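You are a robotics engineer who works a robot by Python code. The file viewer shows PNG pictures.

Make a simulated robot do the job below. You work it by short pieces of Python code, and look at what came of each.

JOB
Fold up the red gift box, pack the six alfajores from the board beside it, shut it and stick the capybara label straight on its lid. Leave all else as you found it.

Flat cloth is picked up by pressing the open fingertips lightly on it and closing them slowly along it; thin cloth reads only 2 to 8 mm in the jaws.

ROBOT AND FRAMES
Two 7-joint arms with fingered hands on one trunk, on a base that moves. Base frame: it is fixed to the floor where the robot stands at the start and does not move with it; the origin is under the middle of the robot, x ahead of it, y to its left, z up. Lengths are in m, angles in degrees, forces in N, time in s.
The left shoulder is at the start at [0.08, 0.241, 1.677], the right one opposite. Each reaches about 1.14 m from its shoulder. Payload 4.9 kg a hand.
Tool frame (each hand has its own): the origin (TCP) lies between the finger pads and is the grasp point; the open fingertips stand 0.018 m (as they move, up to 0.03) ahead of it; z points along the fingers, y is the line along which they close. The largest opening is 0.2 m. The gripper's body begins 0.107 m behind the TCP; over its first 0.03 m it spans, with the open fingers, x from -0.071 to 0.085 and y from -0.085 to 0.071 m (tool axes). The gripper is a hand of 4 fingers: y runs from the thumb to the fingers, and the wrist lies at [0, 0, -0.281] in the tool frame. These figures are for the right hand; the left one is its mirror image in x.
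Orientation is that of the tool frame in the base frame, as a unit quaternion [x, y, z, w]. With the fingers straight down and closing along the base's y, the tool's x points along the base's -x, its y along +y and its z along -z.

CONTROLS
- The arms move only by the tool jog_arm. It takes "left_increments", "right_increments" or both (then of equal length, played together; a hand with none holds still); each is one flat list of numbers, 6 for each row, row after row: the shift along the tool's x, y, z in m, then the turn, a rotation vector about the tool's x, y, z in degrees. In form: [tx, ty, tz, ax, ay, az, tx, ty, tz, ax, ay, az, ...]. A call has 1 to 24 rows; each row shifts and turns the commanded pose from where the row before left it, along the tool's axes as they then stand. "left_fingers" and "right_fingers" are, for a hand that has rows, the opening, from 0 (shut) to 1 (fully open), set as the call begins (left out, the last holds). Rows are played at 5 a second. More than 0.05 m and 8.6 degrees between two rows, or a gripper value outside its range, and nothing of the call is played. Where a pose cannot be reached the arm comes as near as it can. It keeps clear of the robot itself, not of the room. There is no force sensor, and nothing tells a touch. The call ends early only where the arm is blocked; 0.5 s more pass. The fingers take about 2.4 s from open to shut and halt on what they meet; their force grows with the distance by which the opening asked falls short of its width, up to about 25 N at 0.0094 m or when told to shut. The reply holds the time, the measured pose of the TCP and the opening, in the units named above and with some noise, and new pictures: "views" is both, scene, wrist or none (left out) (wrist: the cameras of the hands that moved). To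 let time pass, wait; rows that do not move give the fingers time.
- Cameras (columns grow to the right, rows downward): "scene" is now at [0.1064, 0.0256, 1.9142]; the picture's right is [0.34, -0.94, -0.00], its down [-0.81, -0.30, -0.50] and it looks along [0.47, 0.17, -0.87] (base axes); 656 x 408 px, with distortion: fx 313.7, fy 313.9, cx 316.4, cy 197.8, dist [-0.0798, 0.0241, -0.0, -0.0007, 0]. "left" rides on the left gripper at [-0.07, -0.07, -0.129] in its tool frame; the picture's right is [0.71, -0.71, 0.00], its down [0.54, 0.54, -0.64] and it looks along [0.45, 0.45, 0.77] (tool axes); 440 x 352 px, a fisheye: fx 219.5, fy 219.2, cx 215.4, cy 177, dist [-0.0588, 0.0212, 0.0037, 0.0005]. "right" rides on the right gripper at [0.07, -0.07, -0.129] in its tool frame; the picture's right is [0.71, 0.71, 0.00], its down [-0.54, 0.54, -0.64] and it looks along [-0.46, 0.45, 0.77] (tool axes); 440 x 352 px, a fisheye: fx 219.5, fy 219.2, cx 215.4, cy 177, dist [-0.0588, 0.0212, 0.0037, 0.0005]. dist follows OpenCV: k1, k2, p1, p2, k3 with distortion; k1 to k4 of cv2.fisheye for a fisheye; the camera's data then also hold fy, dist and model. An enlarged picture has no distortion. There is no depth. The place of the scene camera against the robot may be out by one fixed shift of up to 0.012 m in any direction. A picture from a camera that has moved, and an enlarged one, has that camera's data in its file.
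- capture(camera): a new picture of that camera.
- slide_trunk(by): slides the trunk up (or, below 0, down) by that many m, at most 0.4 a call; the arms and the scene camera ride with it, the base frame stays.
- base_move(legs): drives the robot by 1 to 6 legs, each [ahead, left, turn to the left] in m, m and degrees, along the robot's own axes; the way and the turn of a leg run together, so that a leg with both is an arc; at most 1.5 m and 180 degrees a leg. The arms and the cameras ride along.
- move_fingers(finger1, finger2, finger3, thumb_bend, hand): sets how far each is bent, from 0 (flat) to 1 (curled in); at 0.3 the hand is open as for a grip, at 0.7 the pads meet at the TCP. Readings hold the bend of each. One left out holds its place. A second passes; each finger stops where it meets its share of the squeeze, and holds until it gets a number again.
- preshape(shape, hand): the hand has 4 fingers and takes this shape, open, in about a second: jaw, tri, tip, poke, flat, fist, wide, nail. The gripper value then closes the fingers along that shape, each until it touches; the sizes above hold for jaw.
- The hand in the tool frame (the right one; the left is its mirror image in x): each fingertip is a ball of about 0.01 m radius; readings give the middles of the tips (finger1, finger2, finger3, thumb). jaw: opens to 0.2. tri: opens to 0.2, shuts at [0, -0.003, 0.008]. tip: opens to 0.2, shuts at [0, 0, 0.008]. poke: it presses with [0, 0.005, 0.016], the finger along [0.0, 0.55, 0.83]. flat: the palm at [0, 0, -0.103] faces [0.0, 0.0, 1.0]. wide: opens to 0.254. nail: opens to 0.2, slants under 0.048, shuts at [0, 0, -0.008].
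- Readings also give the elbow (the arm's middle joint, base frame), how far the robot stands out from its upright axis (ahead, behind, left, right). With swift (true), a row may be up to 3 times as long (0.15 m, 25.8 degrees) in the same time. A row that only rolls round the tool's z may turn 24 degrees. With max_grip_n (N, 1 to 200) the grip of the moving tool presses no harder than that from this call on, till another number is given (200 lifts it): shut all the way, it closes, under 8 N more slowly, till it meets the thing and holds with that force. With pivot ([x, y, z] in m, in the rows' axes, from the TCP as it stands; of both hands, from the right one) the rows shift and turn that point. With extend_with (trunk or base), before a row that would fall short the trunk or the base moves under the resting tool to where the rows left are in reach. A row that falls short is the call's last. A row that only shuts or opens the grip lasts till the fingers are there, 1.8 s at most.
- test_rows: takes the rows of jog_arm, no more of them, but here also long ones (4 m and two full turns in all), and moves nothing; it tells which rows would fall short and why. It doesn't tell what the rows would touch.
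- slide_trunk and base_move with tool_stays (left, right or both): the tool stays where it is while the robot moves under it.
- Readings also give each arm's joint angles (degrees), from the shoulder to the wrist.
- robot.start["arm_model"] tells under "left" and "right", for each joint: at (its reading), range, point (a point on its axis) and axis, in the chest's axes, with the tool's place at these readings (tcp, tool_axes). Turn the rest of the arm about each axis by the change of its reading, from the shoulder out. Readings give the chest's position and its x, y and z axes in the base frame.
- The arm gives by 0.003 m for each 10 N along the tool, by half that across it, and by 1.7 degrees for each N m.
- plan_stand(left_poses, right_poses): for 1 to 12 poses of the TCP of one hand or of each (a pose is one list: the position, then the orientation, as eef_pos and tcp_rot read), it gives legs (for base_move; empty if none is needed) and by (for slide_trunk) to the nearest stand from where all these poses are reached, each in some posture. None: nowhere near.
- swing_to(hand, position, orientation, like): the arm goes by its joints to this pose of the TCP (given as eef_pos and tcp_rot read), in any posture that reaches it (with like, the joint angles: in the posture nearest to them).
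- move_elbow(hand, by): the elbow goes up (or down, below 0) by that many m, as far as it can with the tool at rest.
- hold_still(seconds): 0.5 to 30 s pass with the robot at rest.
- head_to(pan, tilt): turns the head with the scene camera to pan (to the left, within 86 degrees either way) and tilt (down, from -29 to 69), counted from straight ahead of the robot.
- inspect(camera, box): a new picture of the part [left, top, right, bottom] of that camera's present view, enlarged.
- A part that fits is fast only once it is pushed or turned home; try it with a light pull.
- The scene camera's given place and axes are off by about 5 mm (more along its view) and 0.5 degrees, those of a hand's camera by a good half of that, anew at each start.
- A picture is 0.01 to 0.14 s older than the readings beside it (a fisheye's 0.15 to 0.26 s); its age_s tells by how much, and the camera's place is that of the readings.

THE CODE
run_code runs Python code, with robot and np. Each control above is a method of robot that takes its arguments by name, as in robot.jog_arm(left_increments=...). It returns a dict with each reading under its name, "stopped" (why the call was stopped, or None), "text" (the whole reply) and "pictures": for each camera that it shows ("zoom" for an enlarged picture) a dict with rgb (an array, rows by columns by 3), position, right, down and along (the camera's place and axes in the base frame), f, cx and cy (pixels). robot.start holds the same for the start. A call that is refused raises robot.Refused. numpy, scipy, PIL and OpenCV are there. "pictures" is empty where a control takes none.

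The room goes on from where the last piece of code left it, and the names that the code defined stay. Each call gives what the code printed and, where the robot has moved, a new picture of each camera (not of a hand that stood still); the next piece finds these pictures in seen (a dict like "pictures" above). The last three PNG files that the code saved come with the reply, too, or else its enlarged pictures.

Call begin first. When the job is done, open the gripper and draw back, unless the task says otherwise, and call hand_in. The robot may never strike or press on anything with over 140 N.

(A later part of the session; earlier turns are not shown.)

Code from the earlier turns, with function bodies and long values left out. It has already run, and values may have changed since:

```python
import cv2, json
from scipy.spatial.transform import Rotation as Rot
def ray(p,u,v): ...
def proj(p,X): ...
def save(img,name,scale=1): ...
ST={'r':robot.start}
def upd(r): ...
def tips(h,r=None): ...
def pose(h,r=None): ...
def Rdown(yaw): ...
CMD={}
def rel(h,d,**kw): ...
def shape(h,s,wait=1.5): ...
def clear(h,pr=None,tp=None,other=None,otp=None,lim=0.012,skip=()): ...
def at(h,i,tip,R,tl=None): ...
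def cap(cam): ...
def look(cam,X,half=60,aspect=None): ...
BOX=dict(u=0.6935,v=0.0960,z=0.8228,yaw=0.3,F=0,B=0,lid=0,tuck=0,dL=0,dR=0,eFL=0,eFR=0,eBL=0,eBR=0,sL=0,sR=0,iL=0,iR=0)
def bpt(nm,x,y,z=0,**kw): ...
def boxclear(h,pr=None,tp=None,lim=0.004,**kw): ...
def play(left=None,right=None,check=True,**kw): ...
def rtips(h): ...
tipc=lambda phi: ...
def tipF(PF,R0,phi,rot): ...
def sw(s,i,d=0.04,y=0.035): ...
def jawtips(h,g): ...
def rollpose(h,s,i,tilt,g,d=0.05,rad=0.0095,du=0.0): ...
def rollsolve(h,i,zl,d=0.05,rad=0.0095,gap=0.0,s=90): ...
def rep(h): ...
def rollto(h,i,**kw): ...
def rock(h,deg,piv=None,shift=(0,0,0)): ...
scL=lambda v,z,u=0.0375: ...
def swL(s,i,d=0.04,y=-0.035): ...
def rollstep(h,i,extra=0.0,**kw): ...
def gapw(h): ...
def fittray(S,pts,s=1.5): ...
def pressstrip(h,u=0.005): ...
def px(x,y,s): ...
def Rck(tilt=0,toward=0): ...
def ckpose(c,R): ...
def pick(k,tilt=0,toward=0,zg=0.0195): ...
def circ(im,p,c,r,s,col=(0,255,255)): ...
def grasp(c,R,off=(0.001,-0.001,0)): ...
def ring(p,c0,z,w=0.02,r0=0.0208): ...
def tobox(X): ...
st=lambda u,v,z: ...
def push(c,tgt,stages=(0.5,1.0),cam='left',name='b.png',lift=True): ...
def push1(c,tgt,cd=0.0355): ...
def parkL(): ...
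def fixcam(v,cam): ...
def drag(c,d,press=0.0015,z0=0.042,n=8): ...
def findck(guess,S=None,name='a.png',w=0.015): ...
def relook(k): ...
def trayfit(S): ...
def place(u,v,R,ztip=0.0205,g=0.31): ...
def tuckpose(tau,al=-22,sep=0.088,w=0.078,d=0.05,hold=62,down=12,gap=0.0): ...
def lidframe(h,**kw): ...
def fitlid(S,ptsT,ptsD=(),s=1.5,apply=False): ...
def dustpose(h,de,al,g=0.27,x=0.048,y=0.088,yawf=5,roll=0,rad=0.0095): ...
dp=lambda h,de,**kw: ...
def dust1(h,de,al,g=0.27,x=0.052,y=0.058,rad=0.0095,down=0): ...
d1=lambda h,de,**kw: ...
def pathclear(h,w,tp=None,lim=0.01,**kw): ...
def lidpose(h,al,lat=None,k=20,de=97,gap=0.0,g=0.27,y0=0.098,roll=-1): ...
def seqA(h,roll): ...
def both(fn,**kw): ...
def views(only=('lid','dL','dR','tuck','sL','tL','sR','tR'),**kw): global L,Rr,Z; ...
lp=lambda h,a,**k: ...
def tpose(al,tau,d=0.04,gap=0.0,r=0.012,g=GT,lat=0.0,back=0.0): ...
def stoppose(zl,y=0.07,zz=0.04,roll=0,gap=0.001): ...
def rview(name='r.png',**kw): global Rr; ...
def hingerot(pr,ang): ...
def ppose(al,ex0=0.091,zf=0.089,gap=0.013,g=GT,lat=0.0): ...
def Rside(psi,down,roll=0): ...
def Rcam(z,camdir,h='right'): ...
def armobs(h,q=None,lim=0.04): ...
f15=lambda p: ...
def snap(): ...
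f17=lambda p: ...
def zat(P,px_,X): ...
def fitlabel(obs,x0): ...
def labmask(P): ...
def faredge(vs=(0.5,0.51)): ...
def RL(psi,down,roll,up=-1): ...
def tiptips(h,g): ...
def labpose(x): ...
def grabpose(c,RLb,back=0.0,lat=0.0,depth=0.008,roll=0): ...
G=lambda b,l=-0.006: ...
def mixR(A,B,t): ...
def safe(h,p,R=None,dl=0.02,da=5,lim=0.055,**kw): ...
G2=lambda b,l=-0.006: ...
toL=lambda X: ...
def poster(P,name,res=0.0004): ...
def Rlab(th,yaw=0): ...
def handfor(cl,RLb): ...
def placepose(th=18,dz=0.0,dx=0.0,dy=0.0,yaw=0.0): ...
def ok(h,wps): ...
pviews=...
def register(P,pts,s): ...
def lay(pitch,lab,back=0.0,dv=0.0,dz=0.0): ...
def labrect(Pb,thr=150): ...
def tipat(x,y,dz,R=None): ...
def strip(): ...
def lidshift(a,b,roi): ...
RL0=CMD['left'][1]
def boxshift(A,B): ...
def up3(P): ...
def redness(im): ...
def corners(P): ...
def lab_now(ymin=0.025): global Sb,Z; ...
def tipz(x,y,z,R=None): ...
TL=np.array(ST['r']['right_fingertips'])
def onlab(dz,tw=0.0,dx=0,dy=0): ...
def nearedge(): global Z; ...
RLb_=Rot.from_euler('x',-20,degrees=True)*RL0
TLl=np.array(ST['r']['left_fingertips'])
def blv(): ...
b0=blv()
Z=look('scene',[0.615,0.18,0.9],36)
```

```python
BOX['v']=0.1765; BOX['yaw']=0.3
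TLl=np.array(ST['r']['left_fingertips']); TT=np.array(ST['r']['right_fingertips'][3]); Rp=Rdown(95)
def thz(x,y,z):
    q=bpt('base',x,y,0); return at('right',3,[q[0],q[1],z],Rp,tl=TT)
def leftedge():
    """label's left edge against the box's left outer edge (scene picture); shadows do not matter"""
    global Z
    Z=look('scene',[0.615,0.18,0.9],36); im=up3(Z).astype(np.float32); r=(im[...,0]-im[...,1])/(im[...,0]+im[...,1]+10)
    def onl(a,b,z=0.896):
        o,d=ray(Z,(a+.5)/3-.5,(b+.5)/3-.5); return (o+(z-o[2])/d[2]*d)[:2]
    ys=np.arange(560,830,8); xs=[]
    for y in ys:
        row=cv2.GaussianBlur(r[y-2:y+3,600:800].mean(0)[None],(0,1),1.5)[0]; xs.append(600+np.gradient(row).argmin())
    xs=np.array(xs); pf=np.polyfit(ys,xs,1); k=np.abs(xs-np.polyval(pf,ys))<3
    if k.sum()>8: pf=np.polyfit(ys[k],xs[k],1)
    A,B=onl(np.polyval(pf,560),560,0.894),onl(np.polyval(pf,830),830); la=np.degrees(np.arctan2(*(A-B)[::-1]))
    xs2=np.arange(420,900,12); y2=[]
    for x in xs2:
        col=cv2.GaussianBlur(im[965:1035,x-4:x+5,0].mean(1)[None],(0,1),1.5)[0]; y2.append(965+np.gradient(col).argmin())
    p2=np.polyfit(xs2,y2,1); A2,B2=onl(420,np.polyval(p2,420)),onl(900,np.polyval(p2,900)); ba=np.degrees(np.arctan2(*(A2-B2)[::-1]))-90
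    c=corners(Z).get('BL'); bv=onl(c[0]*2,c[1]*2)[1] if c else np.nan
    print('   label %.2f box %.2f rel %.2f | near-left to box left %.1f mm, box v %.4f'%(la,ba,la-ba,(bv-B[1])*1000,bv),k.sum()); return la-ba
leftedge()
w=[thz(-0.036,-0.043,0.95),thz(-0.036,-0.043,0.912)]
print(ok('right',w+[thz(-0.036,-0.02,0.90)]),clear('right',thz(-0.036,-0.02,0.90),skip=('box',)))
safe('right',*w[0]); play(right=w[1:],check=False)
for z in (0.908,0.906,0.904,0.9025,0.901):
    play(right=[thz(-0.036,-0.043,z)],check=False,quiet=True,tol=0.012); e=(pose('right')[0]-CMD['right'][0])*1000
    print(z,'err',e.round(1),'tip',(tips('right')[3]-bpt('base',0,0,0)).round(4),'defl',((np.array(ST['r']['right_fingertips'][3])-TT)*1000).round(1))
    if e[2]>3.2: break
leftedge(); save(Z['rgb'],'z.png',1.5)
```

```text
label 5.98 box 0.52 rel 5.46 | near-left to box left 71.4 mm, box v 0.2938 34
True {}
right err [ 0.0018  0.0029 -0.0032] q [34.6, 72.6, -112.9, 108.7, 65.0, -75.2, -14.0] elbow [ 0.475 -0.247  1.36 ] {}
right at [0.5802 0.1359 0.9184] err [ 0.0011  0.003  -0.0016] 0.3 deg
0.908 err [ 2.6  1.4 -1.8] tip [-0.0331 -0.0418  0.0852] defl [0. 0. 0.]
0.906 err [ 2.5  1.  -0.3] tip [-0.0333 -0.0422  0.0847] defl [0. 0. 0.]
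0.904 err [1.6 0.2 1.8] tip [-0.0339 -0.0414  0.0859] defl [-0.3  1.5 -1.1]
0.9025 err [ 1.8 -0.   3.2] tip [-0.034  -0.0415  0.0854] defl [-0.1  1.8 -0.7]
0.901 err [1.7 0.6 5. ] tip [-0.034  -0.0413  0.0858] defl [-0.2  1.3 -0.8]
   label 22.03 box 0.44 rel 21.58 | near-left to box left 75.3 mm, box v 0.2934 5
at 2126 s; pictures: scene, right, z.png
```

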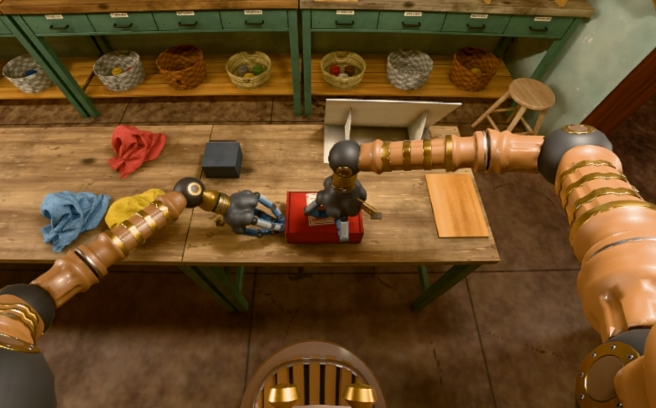

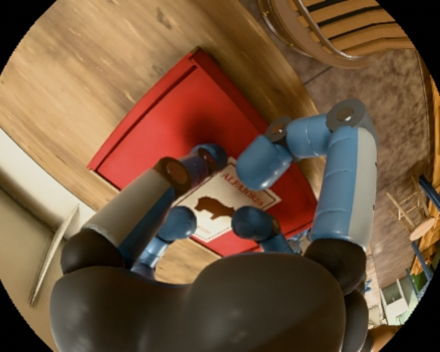

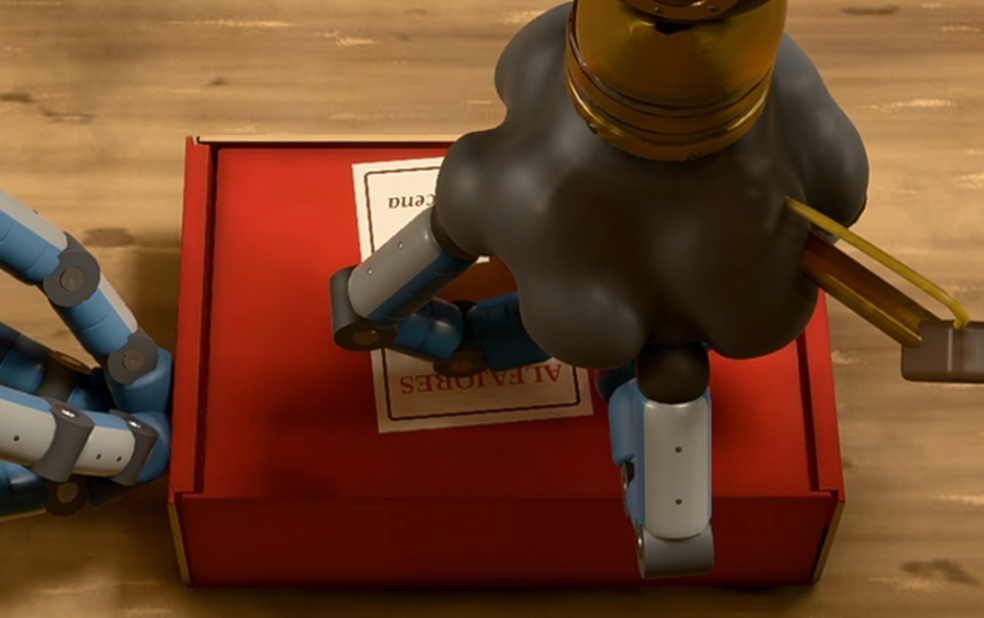

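```python
def meas(x1=1040):
    global Z
    Z=look('scene',[0.615,0.18,0.9],36); im=up3(Z).astype(np.float32); r=(im[...,0]-im[...,1])/(im[...,0]+im[...,1]+10)
    def onl(a,b,z=0.896):
        o,d=ray(Z,(a+.5)/3-.5,(b+.5)/3-.5); return (o+(z-o[2])/d[2]*d)[:2]
    def vline(xs,y0,y1,sig,sg): return np.array([y0+(sg*np.gradient(cv2.GaussianBlur(sig[y0:y1,x-4:x+5].mean(1)[None],(0,1),2)[0])).argmax() for x in xs])
    xs=np.arange(780,x1,8); ys=vline(xs,825,900,r,1); pf=np.polyfit(xs,ys,1); A,B=onl(780,np.polyval(pf,780)),onl(x1,np.polyval(pf,x1)); la=np.degrees(np.arctan2(*(A-B)[::-1]))-90
    xs2=np.arange(420,1040,12); y2=vline(xs2,965,1035,im[...,0],-1); p2=np.polyfit(xs2,y2,1); A2,B2=onl(420,np.polyval(p2,420)),onl(1040,np.polyval(p2,1040)); ba=np.degrees(np.arctan2(*(A2-B2)[::-1]))-90
    xl=640+np.gradient(cv2.GaussianBlur(r[815:835,640:800].mean(0)[None],(0,1),2)[0]).argmin(); c=corners(Z).get('BL'); bv=onl(c[0]*2,c[1]*2)[1] if c else np.nan
    print('   label %.2f box %.2f rel %.2f | near-left from box left %.1f mm, box v %.4f'%(la,ba,la-ba,(bv-onl(xl,825)[1])*1000,bv),np.std(ys-np.polyval(pf,xs)).round(1)); return la-ba
rel('right',[0,0,0.001],check=False,quiet=True,tol=0.012); meas()
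for i in range(6):
    rel('right',[0,0.0025,0],check=False,quiet=True,tol=0.012); e=(pose('right')[0]-CMD['right'][0])*1000
    print('err',e.round(1),'tip',(tips('right')[3]-bpt('base',0,0,0)).round(4),'defl',((np.array(ST['r']['right_fingertips'][3])-TT)*1000).round(1),'left',((pose('left')[0]-CMD['left'][0])*1000).round(1),(np.abs(np.array(ST['r']['left_fingertips'])-TLl).max()*1000).round(1))
    if meas()<4: break
save(Z['rgb'],'z.png',1.5)
```

```text
label 5.97 box 0.83 rel 5.14 | near-left from box left 71.4 mm, box v 0.2933 0.4
err [2.2 0.2 4. ] tip [-0.033  -0.0417  0.0851] defl [-0.5 -1.3 -0.1] left [-1.4  1.1  0.5] 0.0
   label 5.99 box 0.56 rel 5.43 | near-left from box left 71.3 mm, box v 0.2933 0.4
err [ 1.5 -0.8  5.7] tip [-0.0334 -0.0417  0.0844] defl [-0.7 -2.7  2.3] left [-1.3  1.1  0.5] 0.0
   label 6.02 box 0.30 rel 5.72 | near-left from box left 71.3 mm, box v 0.2933 0.4
err [ 1.5 -1.6  4.5] tip [-0.0344 -0.0383  0.0842] defl [ 0.1 -1.   1.3] left [-1.3  1.1  0.5] 0.0
   label 6.07 box 0.44 rel 5.63 | near-left from box left 71.3 mm, box v 0.2933 0.5
err [2.1 0.2 3. ] tip [-0.0334 -0.0327  0.0855] defl [-0.3  0.3 -1.5] left [-1.   1.3  0.5] 0.0
   label 5.97 box -0.11 rel 6.08 | near-left from box left 71.5 mm, box v 0.2934 0.3
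err [ 1.6 -0.7  4.3] tip [-0.0337 -0.0323  0.0858] defl [-0.4 -1.  -0.5] left [-1.1  1.2  0.5] 0.0
   label 5.91 box 0.05 rel 5.86 | near-left from box left 71.3 mm, box v 0.2934 0.3
err [ 1.6 -1.2  4.4] tip [-0.0332 -0.0323  0.0843] defl [-0.7 -2.9  1.1] left [-1.1  1.1  0.5] 0.0
   label 6.03 box 0.09 rel 5.94 | near-left from box left 71.3 mm, box v 0.2933 0.4
at 2131 s; pictures: scene, right, z.png
```

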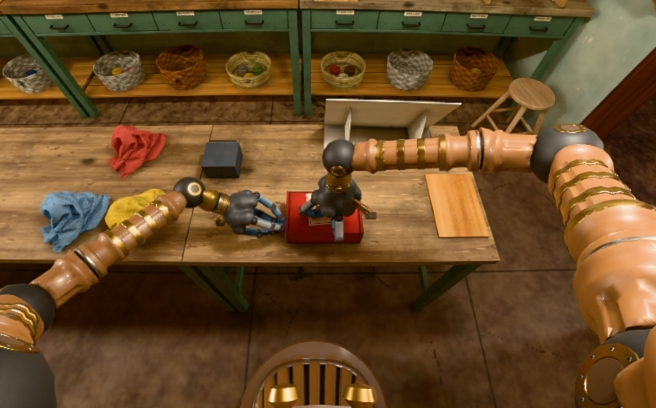

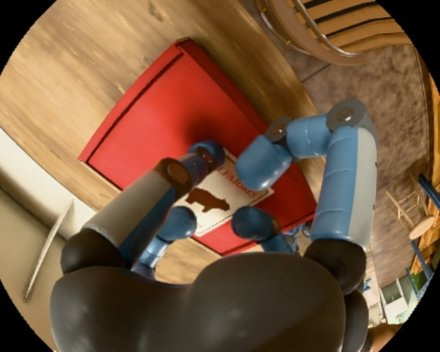

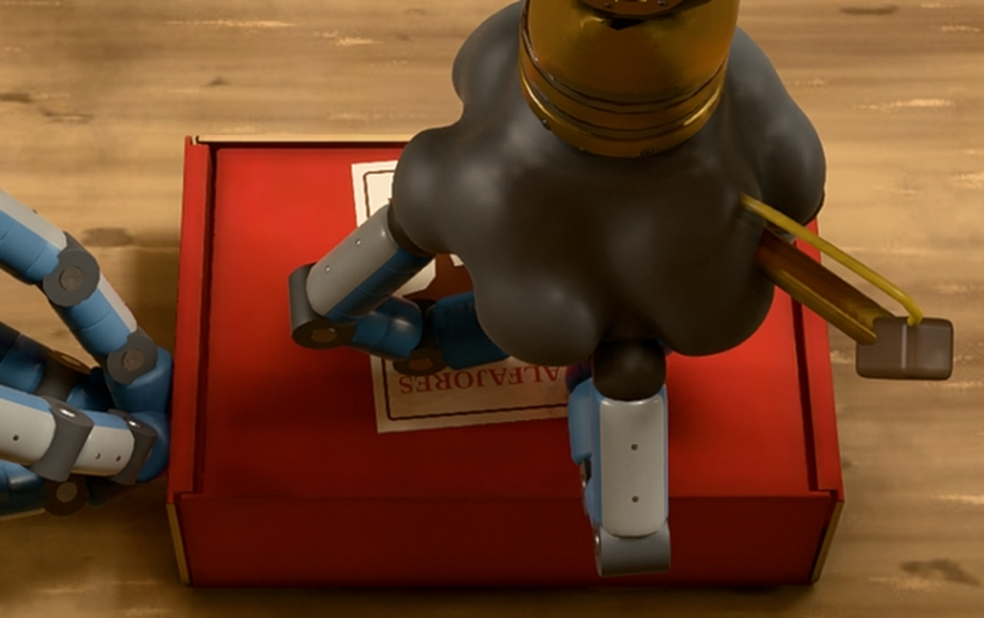

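```python
for i in range(4):
    rel('right',[0,0.0015,0],check=False,quiet=True,tol=0.012); e=(pose('right')[0]-CMD['right'][0])*1000; t=tips('right')[3]-bpt('base',0,0,0)
    print('err',e.round(1),'tip',t.round(4),'defl',((np.array(ST['r']['right_fingertips'][3])-TT)*1000).round(1),'left',((pose('left')[0]-CMD['left'][0])*1000).round(1),(np.abs(np.array(ST['r']['left_fingertips'])-TLl).max()*1000).round(1))
    meas(1000)
    if t[1]>-0.025: break
save(Z['rgb'],'z.png',1.5)
```

```text
err [ 0.8 -1.2  5.2] tip [-0.0353 -0.0292  0.0855] defl [ 0.4 -1.2  0.7] left [-1.2  1.2  0.6] 0.0
   label 5.87 box 0.08 rel 5.79 | near-left from box left 71.1 mm, box v 0.2934 0.4
err [ 0.7 -2.4  5.1] tip [-0.0345 -0.0304  0.0851] defl [-0.3 -2.8  1. ] left [-1.   1.1  0.6] 2.6
   label 5.74 box -0.10 rel 5.84 | near-left from box left 71.1 mm, box v 0.2934 0.4
err [ 1.6 -0.8  5. ] tip [-0.0336 -0.0273  0.085 ] defl [-0.3 -2.8  1. ] left [0.5 2.6 2. ] 2.6
   label 5.55 box -0.11 rel 5.66 | near-left from box left 70.2 mm, box v 0.2943 0.4
err [ 1.7 -2.   5. ] tip [-0.0333 -0.0247  0.0853] defl [-0.8 -0.5  0.7] left [0.4 2.8 2.1] 2.6
   label 5.59 box -0.23 rel 5.82 | near-left from box left 70.1 mm, box v 0.2946 0.4
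at 2133 s; pictures: scene, right, z.png
```

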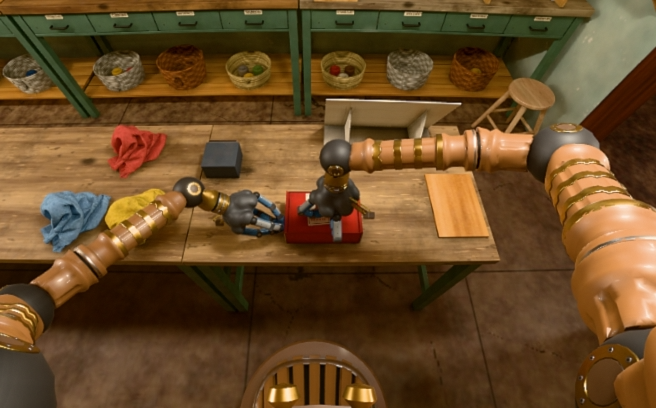

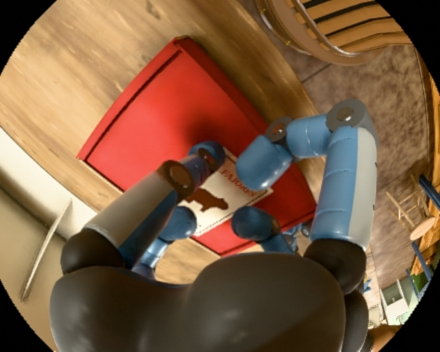

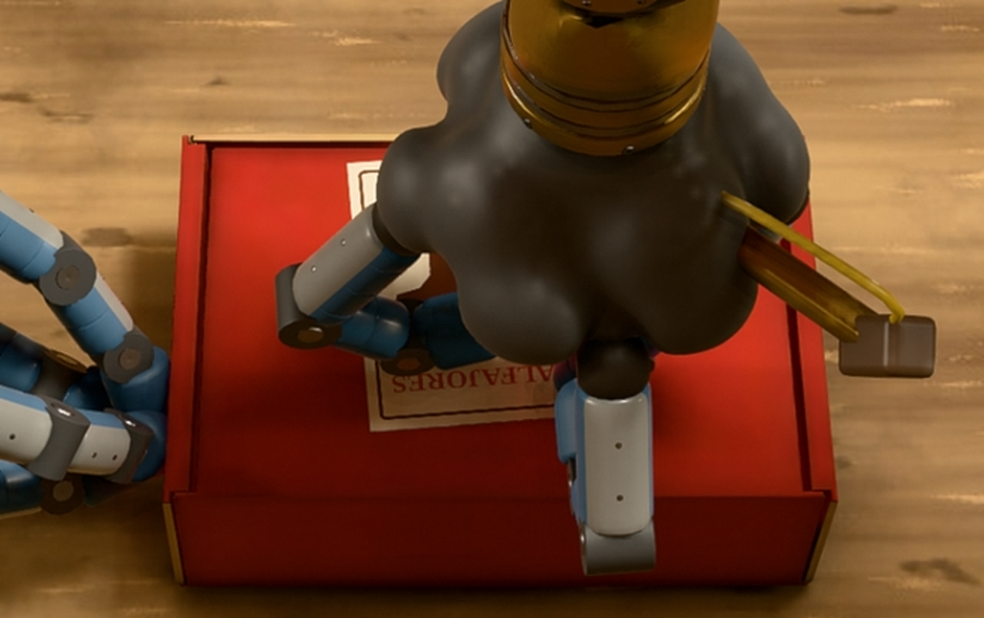

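```python
p,R=CMD['right']; p=p.copy()
play(right=[(p+[0,-0.003,0.002],R),(p+[0,-0.005,0.008],R),(p+[0,-0.006,0.03],R),(p+[0,-0.01,0.09],R)],check=False,quiet=True,tol=0.012)
safe('right',(0.55,0.0,1.03),Rp)
play(left=[((0.58,0.335,0.873),RLb_),((0.58,0.36,0.91),RLb_),((0.615,0.39,0.95),RL0)],check=False)
play(left=[((0.615,0.385,0.945),RL0)],lf=1.0); upd(robot.hold_still(seconds=3.5))
lab_now(); nearedge(); leftedge(); pviews()
```

```text
right err [-0.      0.0017 -0.0033] q [53.5, 81.7, -113.2, 123.2, 69.6, -75.4, -20.9] elbow [ 0.401 -0.37   1.429] {}
left at [0.6136 0.3898 0.9514] err [-0.0014 -0.0002  0.0014] 0.3 deg
left at [0.6151 0.3856 0.9449] err [ 0.0001  0.0006 -0.0001] 0.3 deg
label yaw 3.2 farL [66.2 55.7] nearL [-45.6  49.5] len 112.0 centre [12.4 14.7] | box front mid [0.6866 0.1786] yaw 1.21 ['FL', 'FR', 'BL']
label 4.23 box 1.26 rel 2.97 rms 0.3 0.4
   label 4.30 box 1.26 rel 3.04 | near-left to box left 65.4 mm, box v 0.2922 34
at 2149 s; pictures: scene, right, left, l.png, z.png
```

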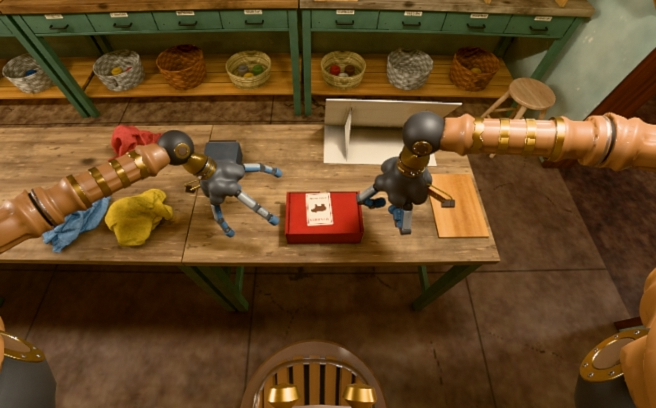

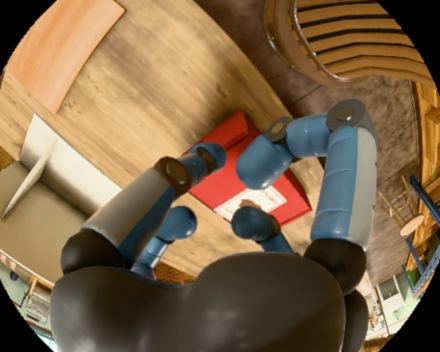

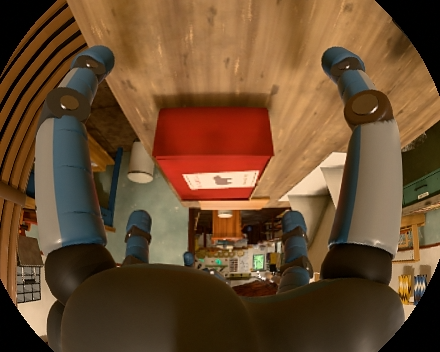

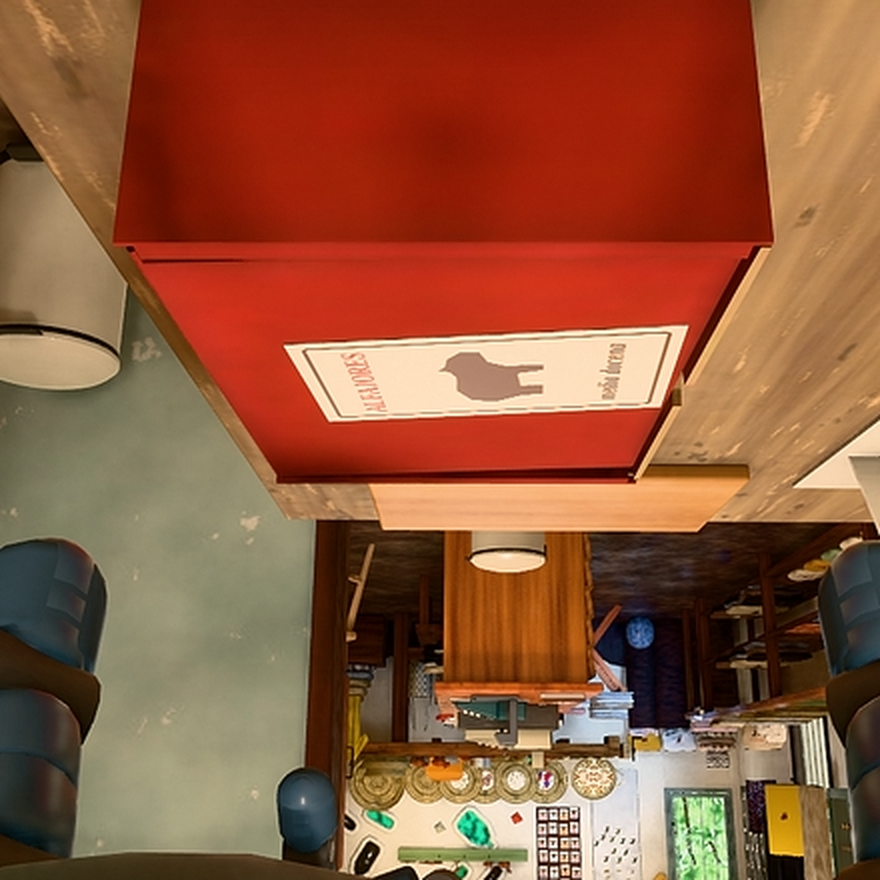

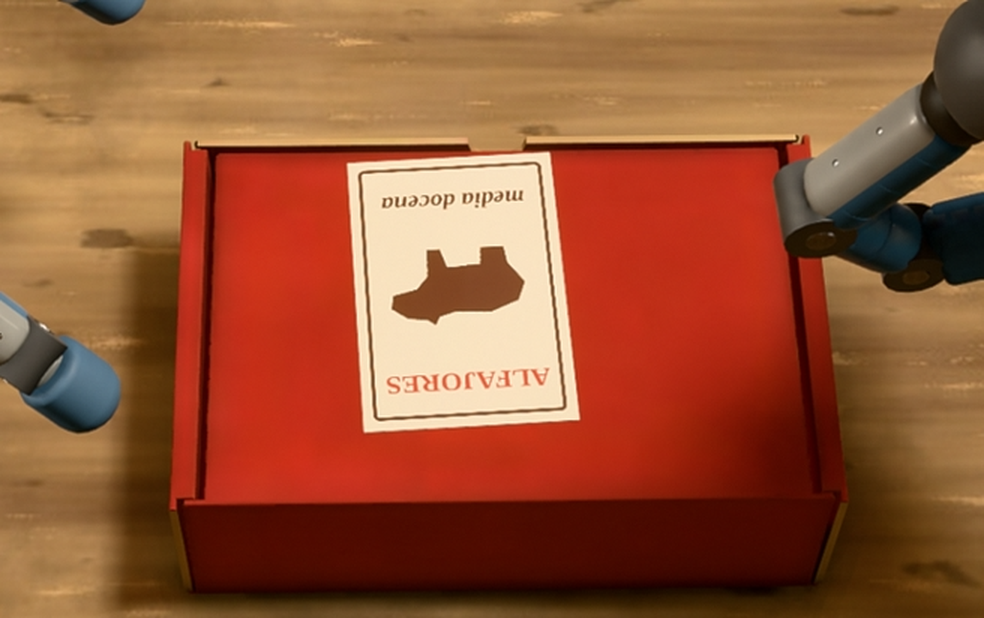

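```python
BOX['v']=0.1759; BOX['u']=0.6137; BOX['yaw']=1.0
def meas():
    global Z
    Z=look('scene',[0.615,0.18,0.9],36); im=up3(Z).astype(np.float32); r=(im[...,0]-im[...,1])/(im[...,0]+im[...,1]+10)
    def onl(a,b,z=0.896):
        o,d=ray(Z,(a+.5)/3-.5,(b+.5)/3-.5); return (o+(z-o[2])/d[2]*d)[:2]
    def vline(xs,y0,y1,sig,sg):
        out=[]
        for x in xs:
            g=sg*np.gradient(cv2.GaussianBlur(sig[y0:y1,x-4:x+5].mean(1)[None],(0,1),2)[0]); i=int(np.clip(g.argmax(),1,len(g)-2)); out.append(y0+i+0.5*(g[i-1]-g[i+1])/(g[i-1]-2*g[i]+g[i+1]+1e-9))
        return np.array(out)
    xs=np.arange(760,980,8); ys=vline(xs,828,945,r,1); pf=np.polyfit(xs,ys,1); A,B=onl(760,np.polyval(pf,760)),onl(980,np.polyval(pf,980)); la=np.degrees(np.arctan2(*(A-B)[::-1]))-90
    xs2=np.arange(420,900,12); y2=vline(xs2,970,1030,im[...,0],-1); p2=np.polyfit(xs2,y2,1); A2,B2=onl(420,np.polyval(p2,420)),onl(900,np.polyval(p2,900)); ba=np.degrees(np.arctan2(*(A2-B2)[::-1]))-90
    yy=int(np.polyval(pf,720))-25; xl=560+np.gradient(cv2.GaussianBlur(r[yy-10:yy+10,560:800].mean(0)[None],(0,1),2)[0]).argmin(); c=corners(Z).get('BL'); bv=onl(c[0]*2,c[1]*2)[1] if c else np.nan
    gap=(onl(900,np.polyval(pf,900))-onl(900,np.polyval(p2,900)))[0]*1000
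    print('   label %.2f box %.2f rel %.2f | near-left from box left %.1f, from back %.1f mm, box v %.4f'%(la,ba,la-ba,(bv-onl(xl,yy)[1])*1000,gap,bv),np.std(ys-np.polyval(pf,xs)).round(1),np.std(y2-np.polyval(p2,xs2)).round(1)); return la-ba,(bv-onl(xl,yy)[1])*1000,gap
m0=meas()
w=[thz(0.008,-0.036,0.98),thz(0.008,-0.036,0.93),thz(0.008,-0.036,0.911)]
print(ok('right',w),clear('right',thz(0.0,-0.01,0.90),skip=('box',)))
safe('right',*w[0]); play(right=w[1:],check=False)
for z in (0.907,0.9055,0.904,0.903,0.902):
    play(right=[thz(0.008,-0.036,z)],check=False,quiet=True,tol=0.012); e=(pose('right')[0]-CMD['right'][0])*1000
    print(z,'err',e.round(1),'tip',(tips('right')[3]-bpt('base',0,0,0)).round(4),'defl',((np.array(ST['r']['right_fingertips'][3])-TT)*1000).round(1))
    if e[2]>0.3: break
meas(); pviews()
```

```text
label 4.19 box 1.24 rel 2.95 | near-left from box left 65.6, from back 28.2 mm, box v 0.2922 0.2 0.2
True {}
right err [ 0.0031  0.0008 -0.0023] q [32.6, 75.5, -108.9, 104.4, 70.4, -75.8, -18.3] elbow [ 0.487 -0.237  1.384] {}
right at [0.6234 0.1409 0.9166] err [ 0.0007  0.0012 -0.0024] 0.3 deg
0.907 err [ 1.9  0.4 -1. ] tip [ 0.0106 -0.0357  0.0847] defl [-0.1 -0.3  0.3]
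0.9055 err [1.1 1.5 0.1] tip [ 0.0098 -0.0346  0.0843] defl [-0.1 -0.3  0.3]
0.904 err [1.2 1.5 1.6] tip [ 0.0103 -0.0334  0.0841] defl [-0.6  0.9  0.5]
   label 4.14 box 1.23 rel 2.92 | near-left from box left 65.8, from back 28.2 mm, box v 0.2924 0.2 0.2
at 2160 s; pictures: scene, right, l.png, z.png
```

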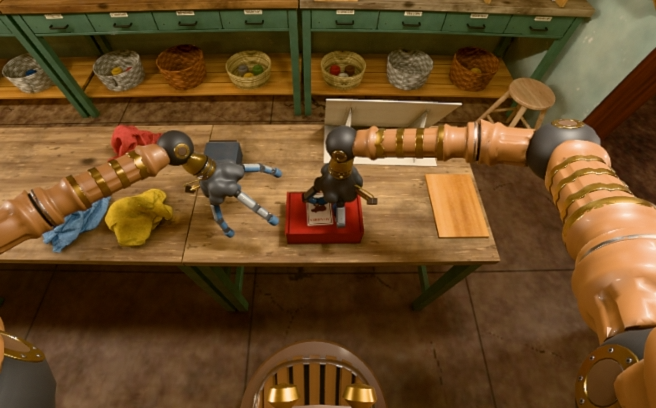

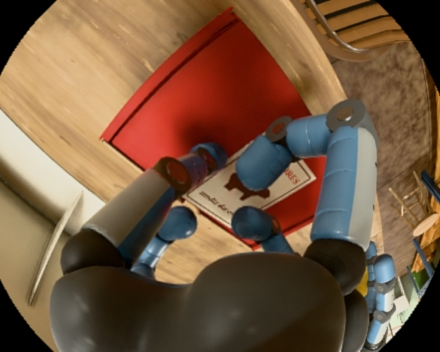

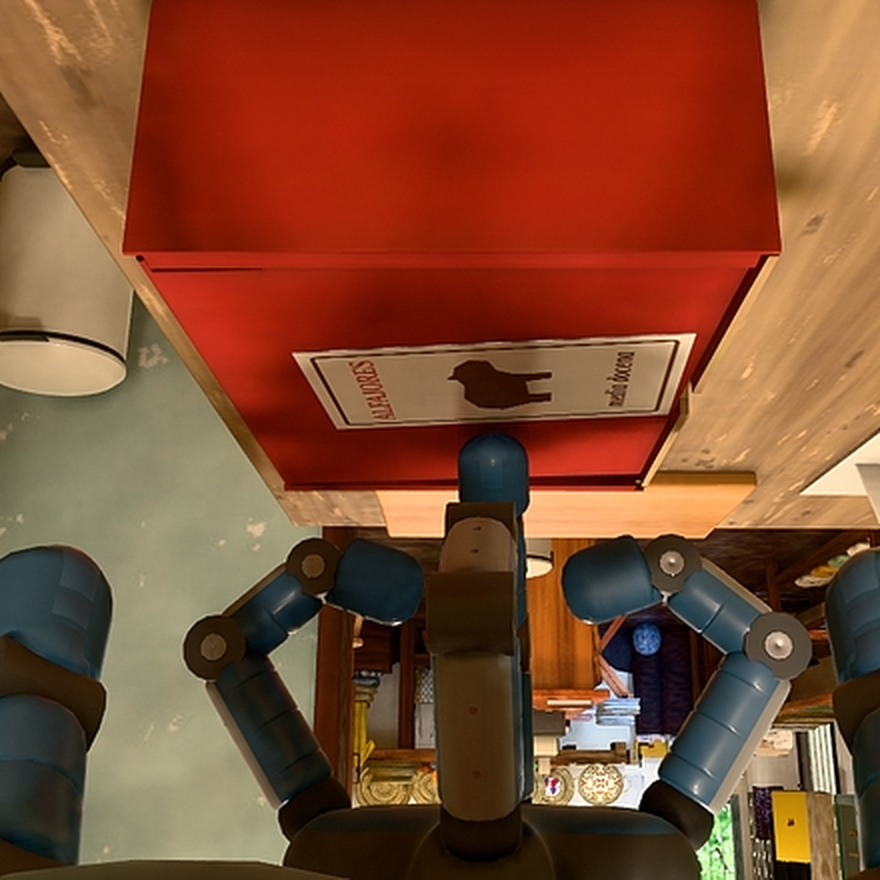

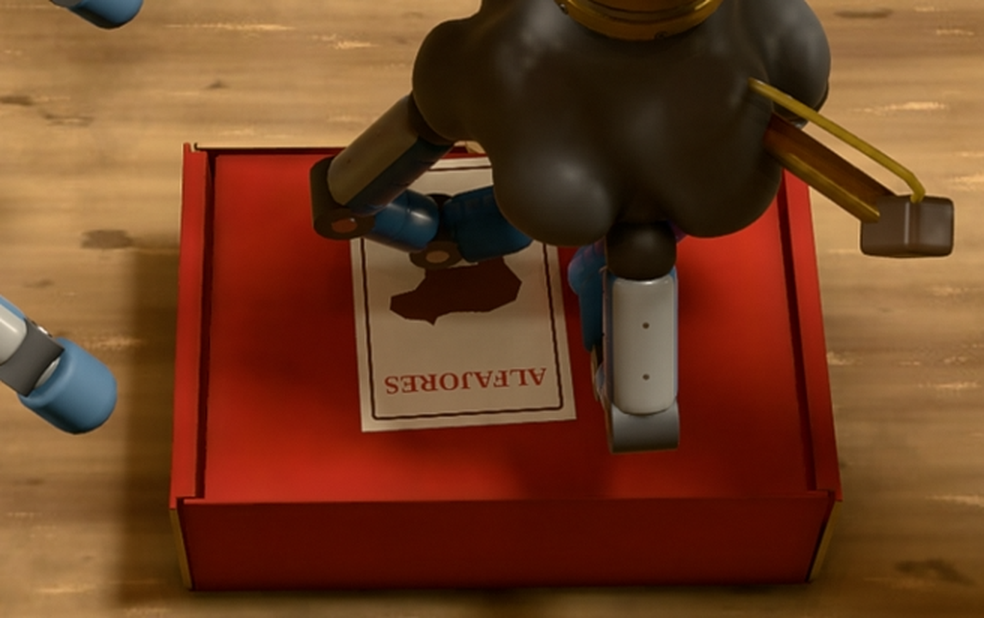

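```python
rel('right',[0,0,0.0007],check=False,quiet=True)
m0=meas()
for i in range(8):
    rel('right',[0,0.002,0],check=False,quiet=True,tol=0.012); e=(pose('right')[0]-CMD['right'][0])*1000; t=tips('right')[3]-bpt('base',0,0,0)
    print('err',e.round(1),'tip',t.round(4),'defl',((np.array(ST['r']['right_fingertips'][3])-TT)*1000).round(1)); m=meas()
    if m0[1]-m[1]>0.7: break
pviews()
```

```text
label 4.17 box 1.24 rel 2.94 | near-left from box left 65.6, from back 28.2 mm, box v 0.2921 0.2 0.2
err [1.3 2.5 0.7] tip [ 0.0107 -0.0319  0.0851] defl [-0.8 -0.6 -0.7]
   label 4.20 box 1.24 rel 2.96 | near-left from box left 65.6, from back 28.2 mm, box v 0.2923 0.2 0.1
err [2.1 2.7 0.4] tip [ 0.0114 -0.0305  0.0849] defl [-0.6 -1.4 -0.8]
   label 4.17 box 1.21 rel 2.96 | near-left from box left 65.6, from back 28.2 mm, box v 0.2922 0.2 0.2
err [1.2 0.9 0.9] tip [ 0.0099 -0.03    0.0837] defl [ 0.  -1.   0.9]
   label 4.22 box 1.25 rel 2.97 | near-left from box left 65.6, from back 28.1 mm, box v 0.2922 0.2 0.2
err [1.  0.8 1.9] tip [ 0.0097 -0.0281  0.0847] defl [ 0.  -1.   0.9]
   label 4.14 box 1.23 rel 2.91 | near-left from box left 65.6, from back 28.2 mm, box v 0.2921 0.2 0.1
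err [2.3 2.5 1.5] tip [ 0.0111 -0.0241  0.085 ] defl [-0.1 -0.8  0.2]
   label 4.17 box 1.23 rel 2.94 | near-left from box left 65.6, from back 28.2 mm, box v 0.2922 0.2 0.2
err [ 2.7  1.3 -1.3] tip [ 0.0116 -0.0233  0.0822] defl [-0.1 -0.8  0.2]
   label 4.20 box 1.20 rel 3.00 | near-left from box left 65.6, from back 28.2 mm, box v 0.2922 0.2 0.2
err [2.3 1.1 0.5] tip [ 0.0111 -0.0215  0.084 ] defl [-0.1 -0.8  0.2]
   label 4.17 box 1.21 rel 2.96 | near-left from box left 65.6, from back 28.2 mm, box v 0.2923 0.2 0.2
err [ 1.9  1.7 -0.3] tip [ 0.0109 -0.0201  0.0826] defl [-0.1 -2.   0.8]
   label 4.23 box 1.21 rel 3.02 | near-left from box left 65.6, from back 28.2 mm, box v 0.2921 0.2 0.3
at 2165 s; pictures: scene, right, l.png, z.png
```

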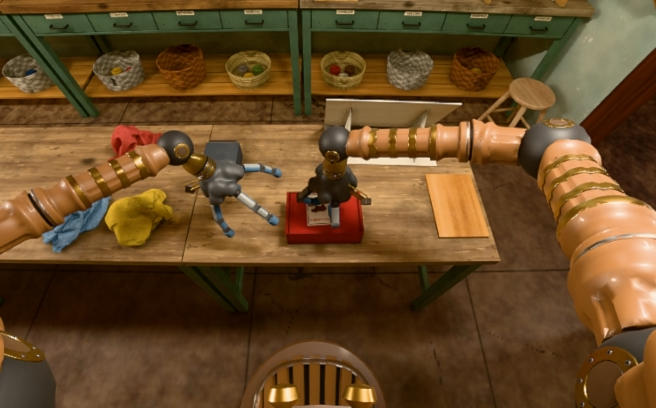

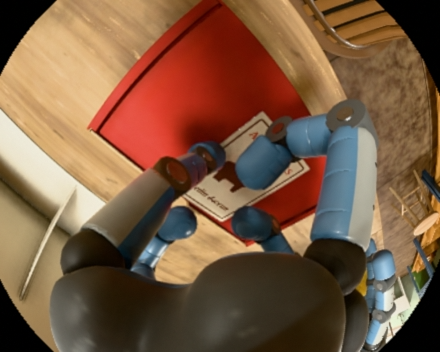

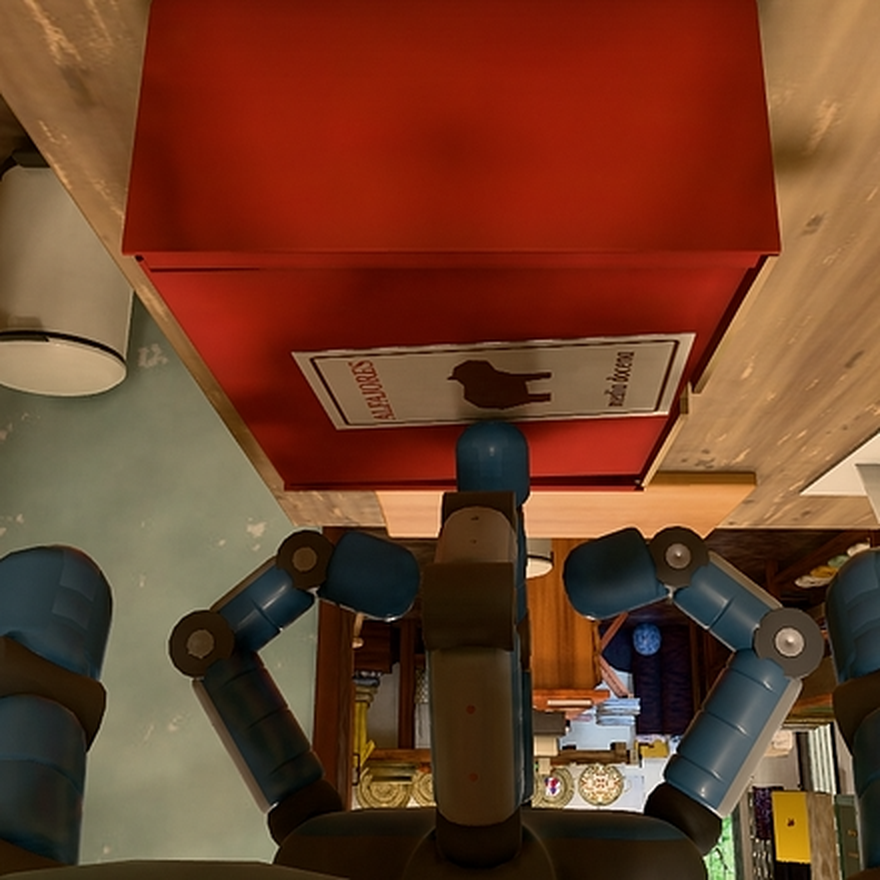

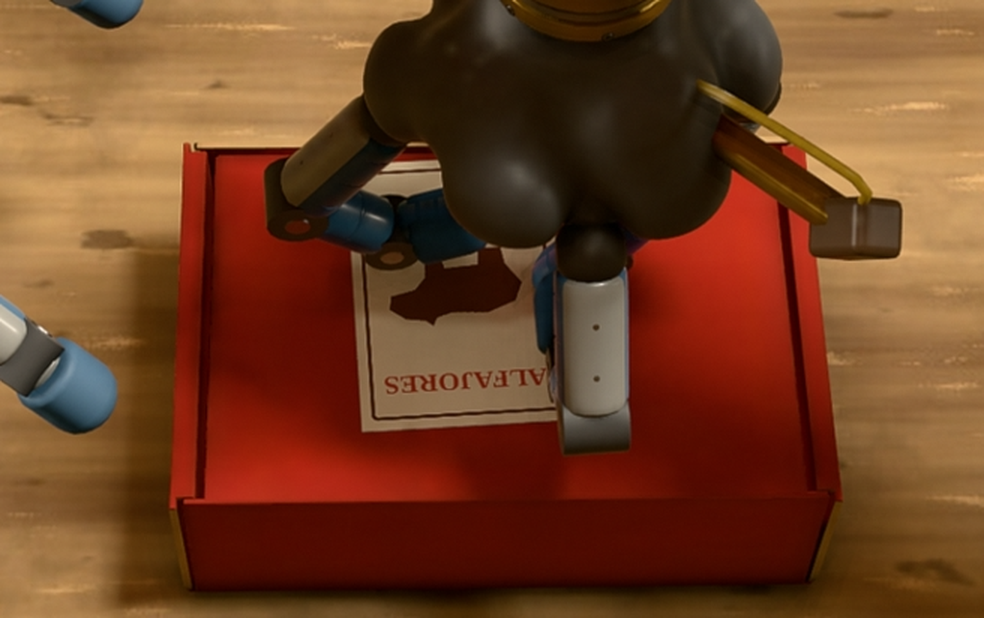

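```python
S=cap('left'); c=proj(S,bpt('base',0.012,-0.02,0.078))[0]; BX=[c[0]-19,c[1]-19,c[0]+19,c[1]+19]
ims=[strip()['rgb']]
for i in range(5):
    rel('right',[0,0.0015,0],check=False,quiet=True,tol=0.012); e=(pose('right')[0]-CMD['right'][0])*1000; t=tips('right')[3]-bpt('base',0,0,0)
    print('err',e.round(1),'tip',t.round(4),'defl',((np.array(ST['r']['right_fingertips'][3])-TT)*1000).round(1)); m=meas(); ims.append(strip()['rgb'])
    if m0[1]-m[1]>0.7: break
while len(ims)<6: ims.append(ims[-1])
save(np.clip(np.vstack([np.hstack([i[60:360] for i in ims[:3]]),np.hstack([i[60:360] for i in ims[3:6]])])*1.6,0,255),'a.png',1.1)
```

```text
err [ 0.4  1.3 -1.2] tip [ 0.0093 -0.0159  0.0836] defl [-0.4  1.1 -1.1]
   label 4.33 box 1.22 rel 3.11 | near-left from box left 60.4, from back 28.6 mm, box v 0.2921 0.2 0.2
at 2166 s; pictures: scene, a.png
```

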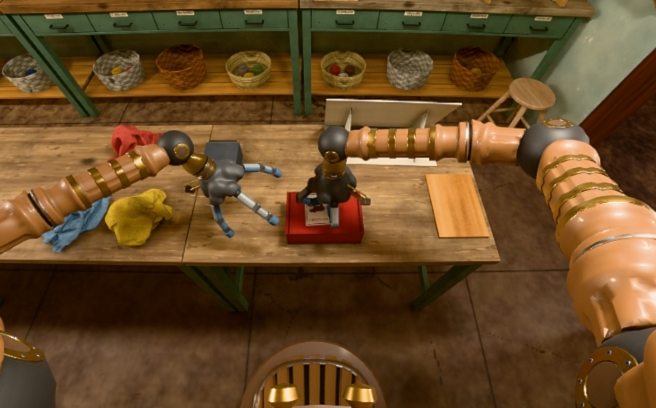

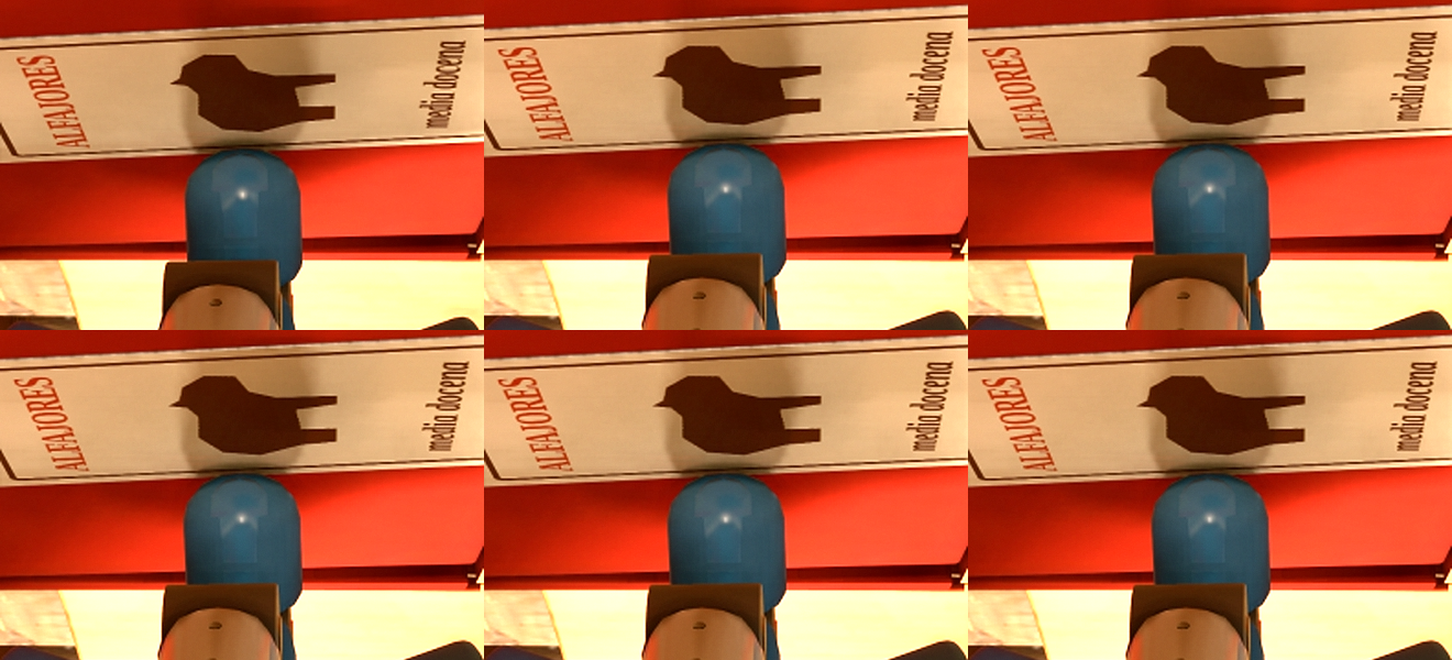

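```python
def nudge(d,n=None):
    p,R=CMD['right']; p=p.copy(); d=np.array(d,float); n=n or max(1,int(np.ceil(np.linalg.norm(d)/0.001)))
    play(right=[(p+d*i/n,R) for i in range(1,n+1)],check=False,quiet=True,tol=0.012)
    e=(pose('right')[0]-CMD['right'][0])*1000; t=tips('right')[3]-bpt('base',0,0,0)
    print('err',e.round(1),'tip',t.round(4),'defl',((np.array(ST['r']['right_fingertips'][3])-TT)*1000).round(1)); return meas()
m=nudge([-0.003,0.003,0])
if m[0]>1: m=nudge([-0.003,0.0025,0])
pviews()
```

```text
err [2.5 2.5 0.4] tip [ 0.0089 -0.0132  0.0829] defl [-0.7 -0.4  1.2]
   label 4.25 box 1.18 rel 3.07 | near-left from box left 59.6, from back 28.6 mm, box v 0.2922 0.2 0.2
err [2.6 1.2 0.3] tip [ 0.0053 -0.0114  0.0839] defl [-0.1  0.2  0.1]
   label 3.90 box 1.31 rel 2.60 | near-left from box left 56.1, from back 28.1 mm, box v 0.2922 0.2 0.2
at 2169 s; pictures: scene, right, l.png, z.png
```

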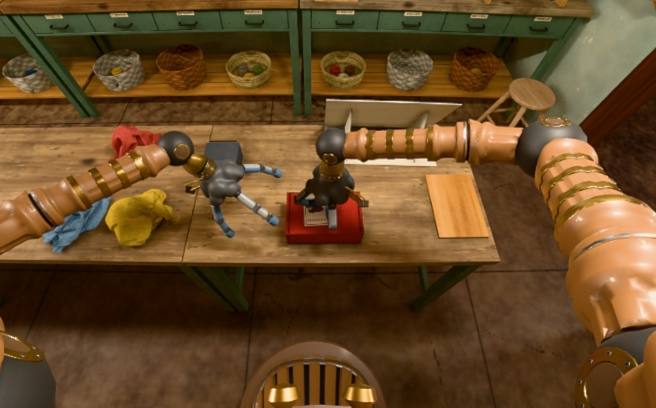

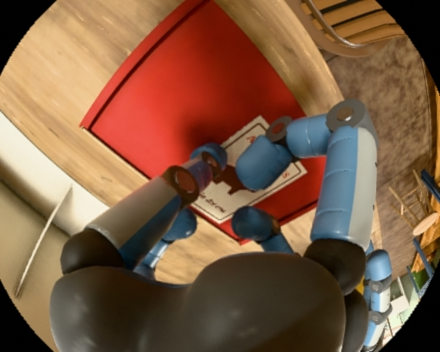

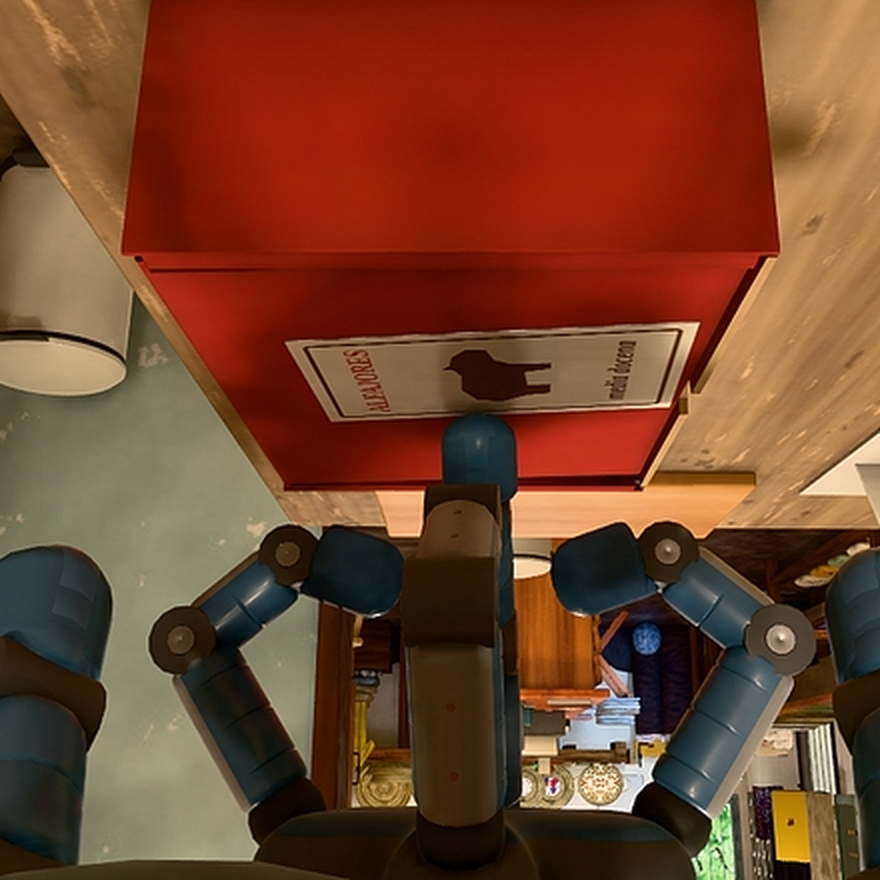

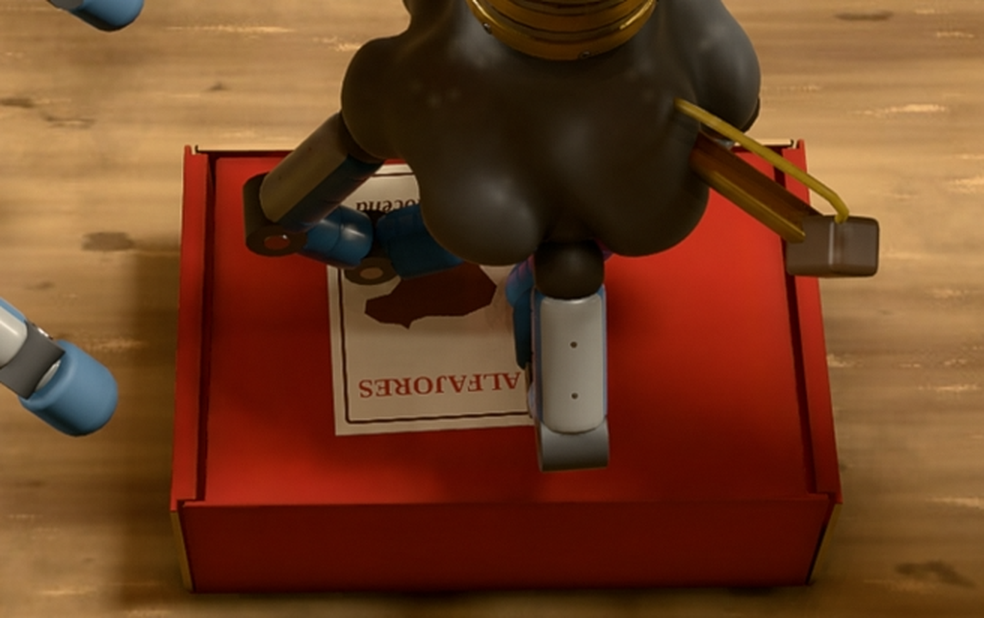

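```python
p,R=CMD['right']; p=p.copy()
play(right=[(p+[0,-0.004,0.001],R),(p+[0,-0.007,0.008],R),(p+[0,-0.01,0.06],R)],check=False,quiet=True,tol=0.012)
play(left=[((0.64,0.46,0.96),RL0)])
Rp=Rdown(180)
w=[thz(0.06,0.0,0.97),thz(0.078,0.0,0.94),thz(0.078,0.0,0.908)]
for x in w: print(clear('right',x,skip=('box',),lim=0.04))
if ok('right',w):
    safe('right',*w[0]); TT=np.array(ST['r']['right_fingertips'][3]); play(right=[thz(0.078,0.0,0.94),thz(0.078,0.0,0.910)],check=False)
print(tips('right')[3]-bpt('base',0,0,0),armobs('right',lim=0.1)); meas()
A=look('left',bpt('base',0.065,0.0,0.078),19); save(np.clip(A['rgb']*1.3,0,255),'a.png',2)
B=look('right',bpt('base',0.07,0.0,0.072),45); save(np.clip(B['rgb']*1.3,0,255),'b.png',2)
save(Z['rgb'],'z.png',1.5)
```

```text
left at [0.6388 0.4607 0.9596] err [-0.0012  0.0007 -0.0004] 0.3 deg
{}
{}
{}
right err [ 0.0018  0.0024 -0.0023] q [22.8, 81.1, -112.7, 92.8, 79.1, -68.2, -106.0] elbow [ 0.526 -0.176  1.42 ] {}
right at [0.6923 0.18   0.915 ] err [ 0.0012  0.003  -0.0031] 0.4 deg
[0.0792 0.0043 0.0859] {}
   label 3.92 box 1.22 rel 2.70 | near-left from box left 55.9, from back 28.4 mm, box v 0.2923 0.2 0.2
at 2184 s; pictures: scene, right, left, a.png, b.png, z.png
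```

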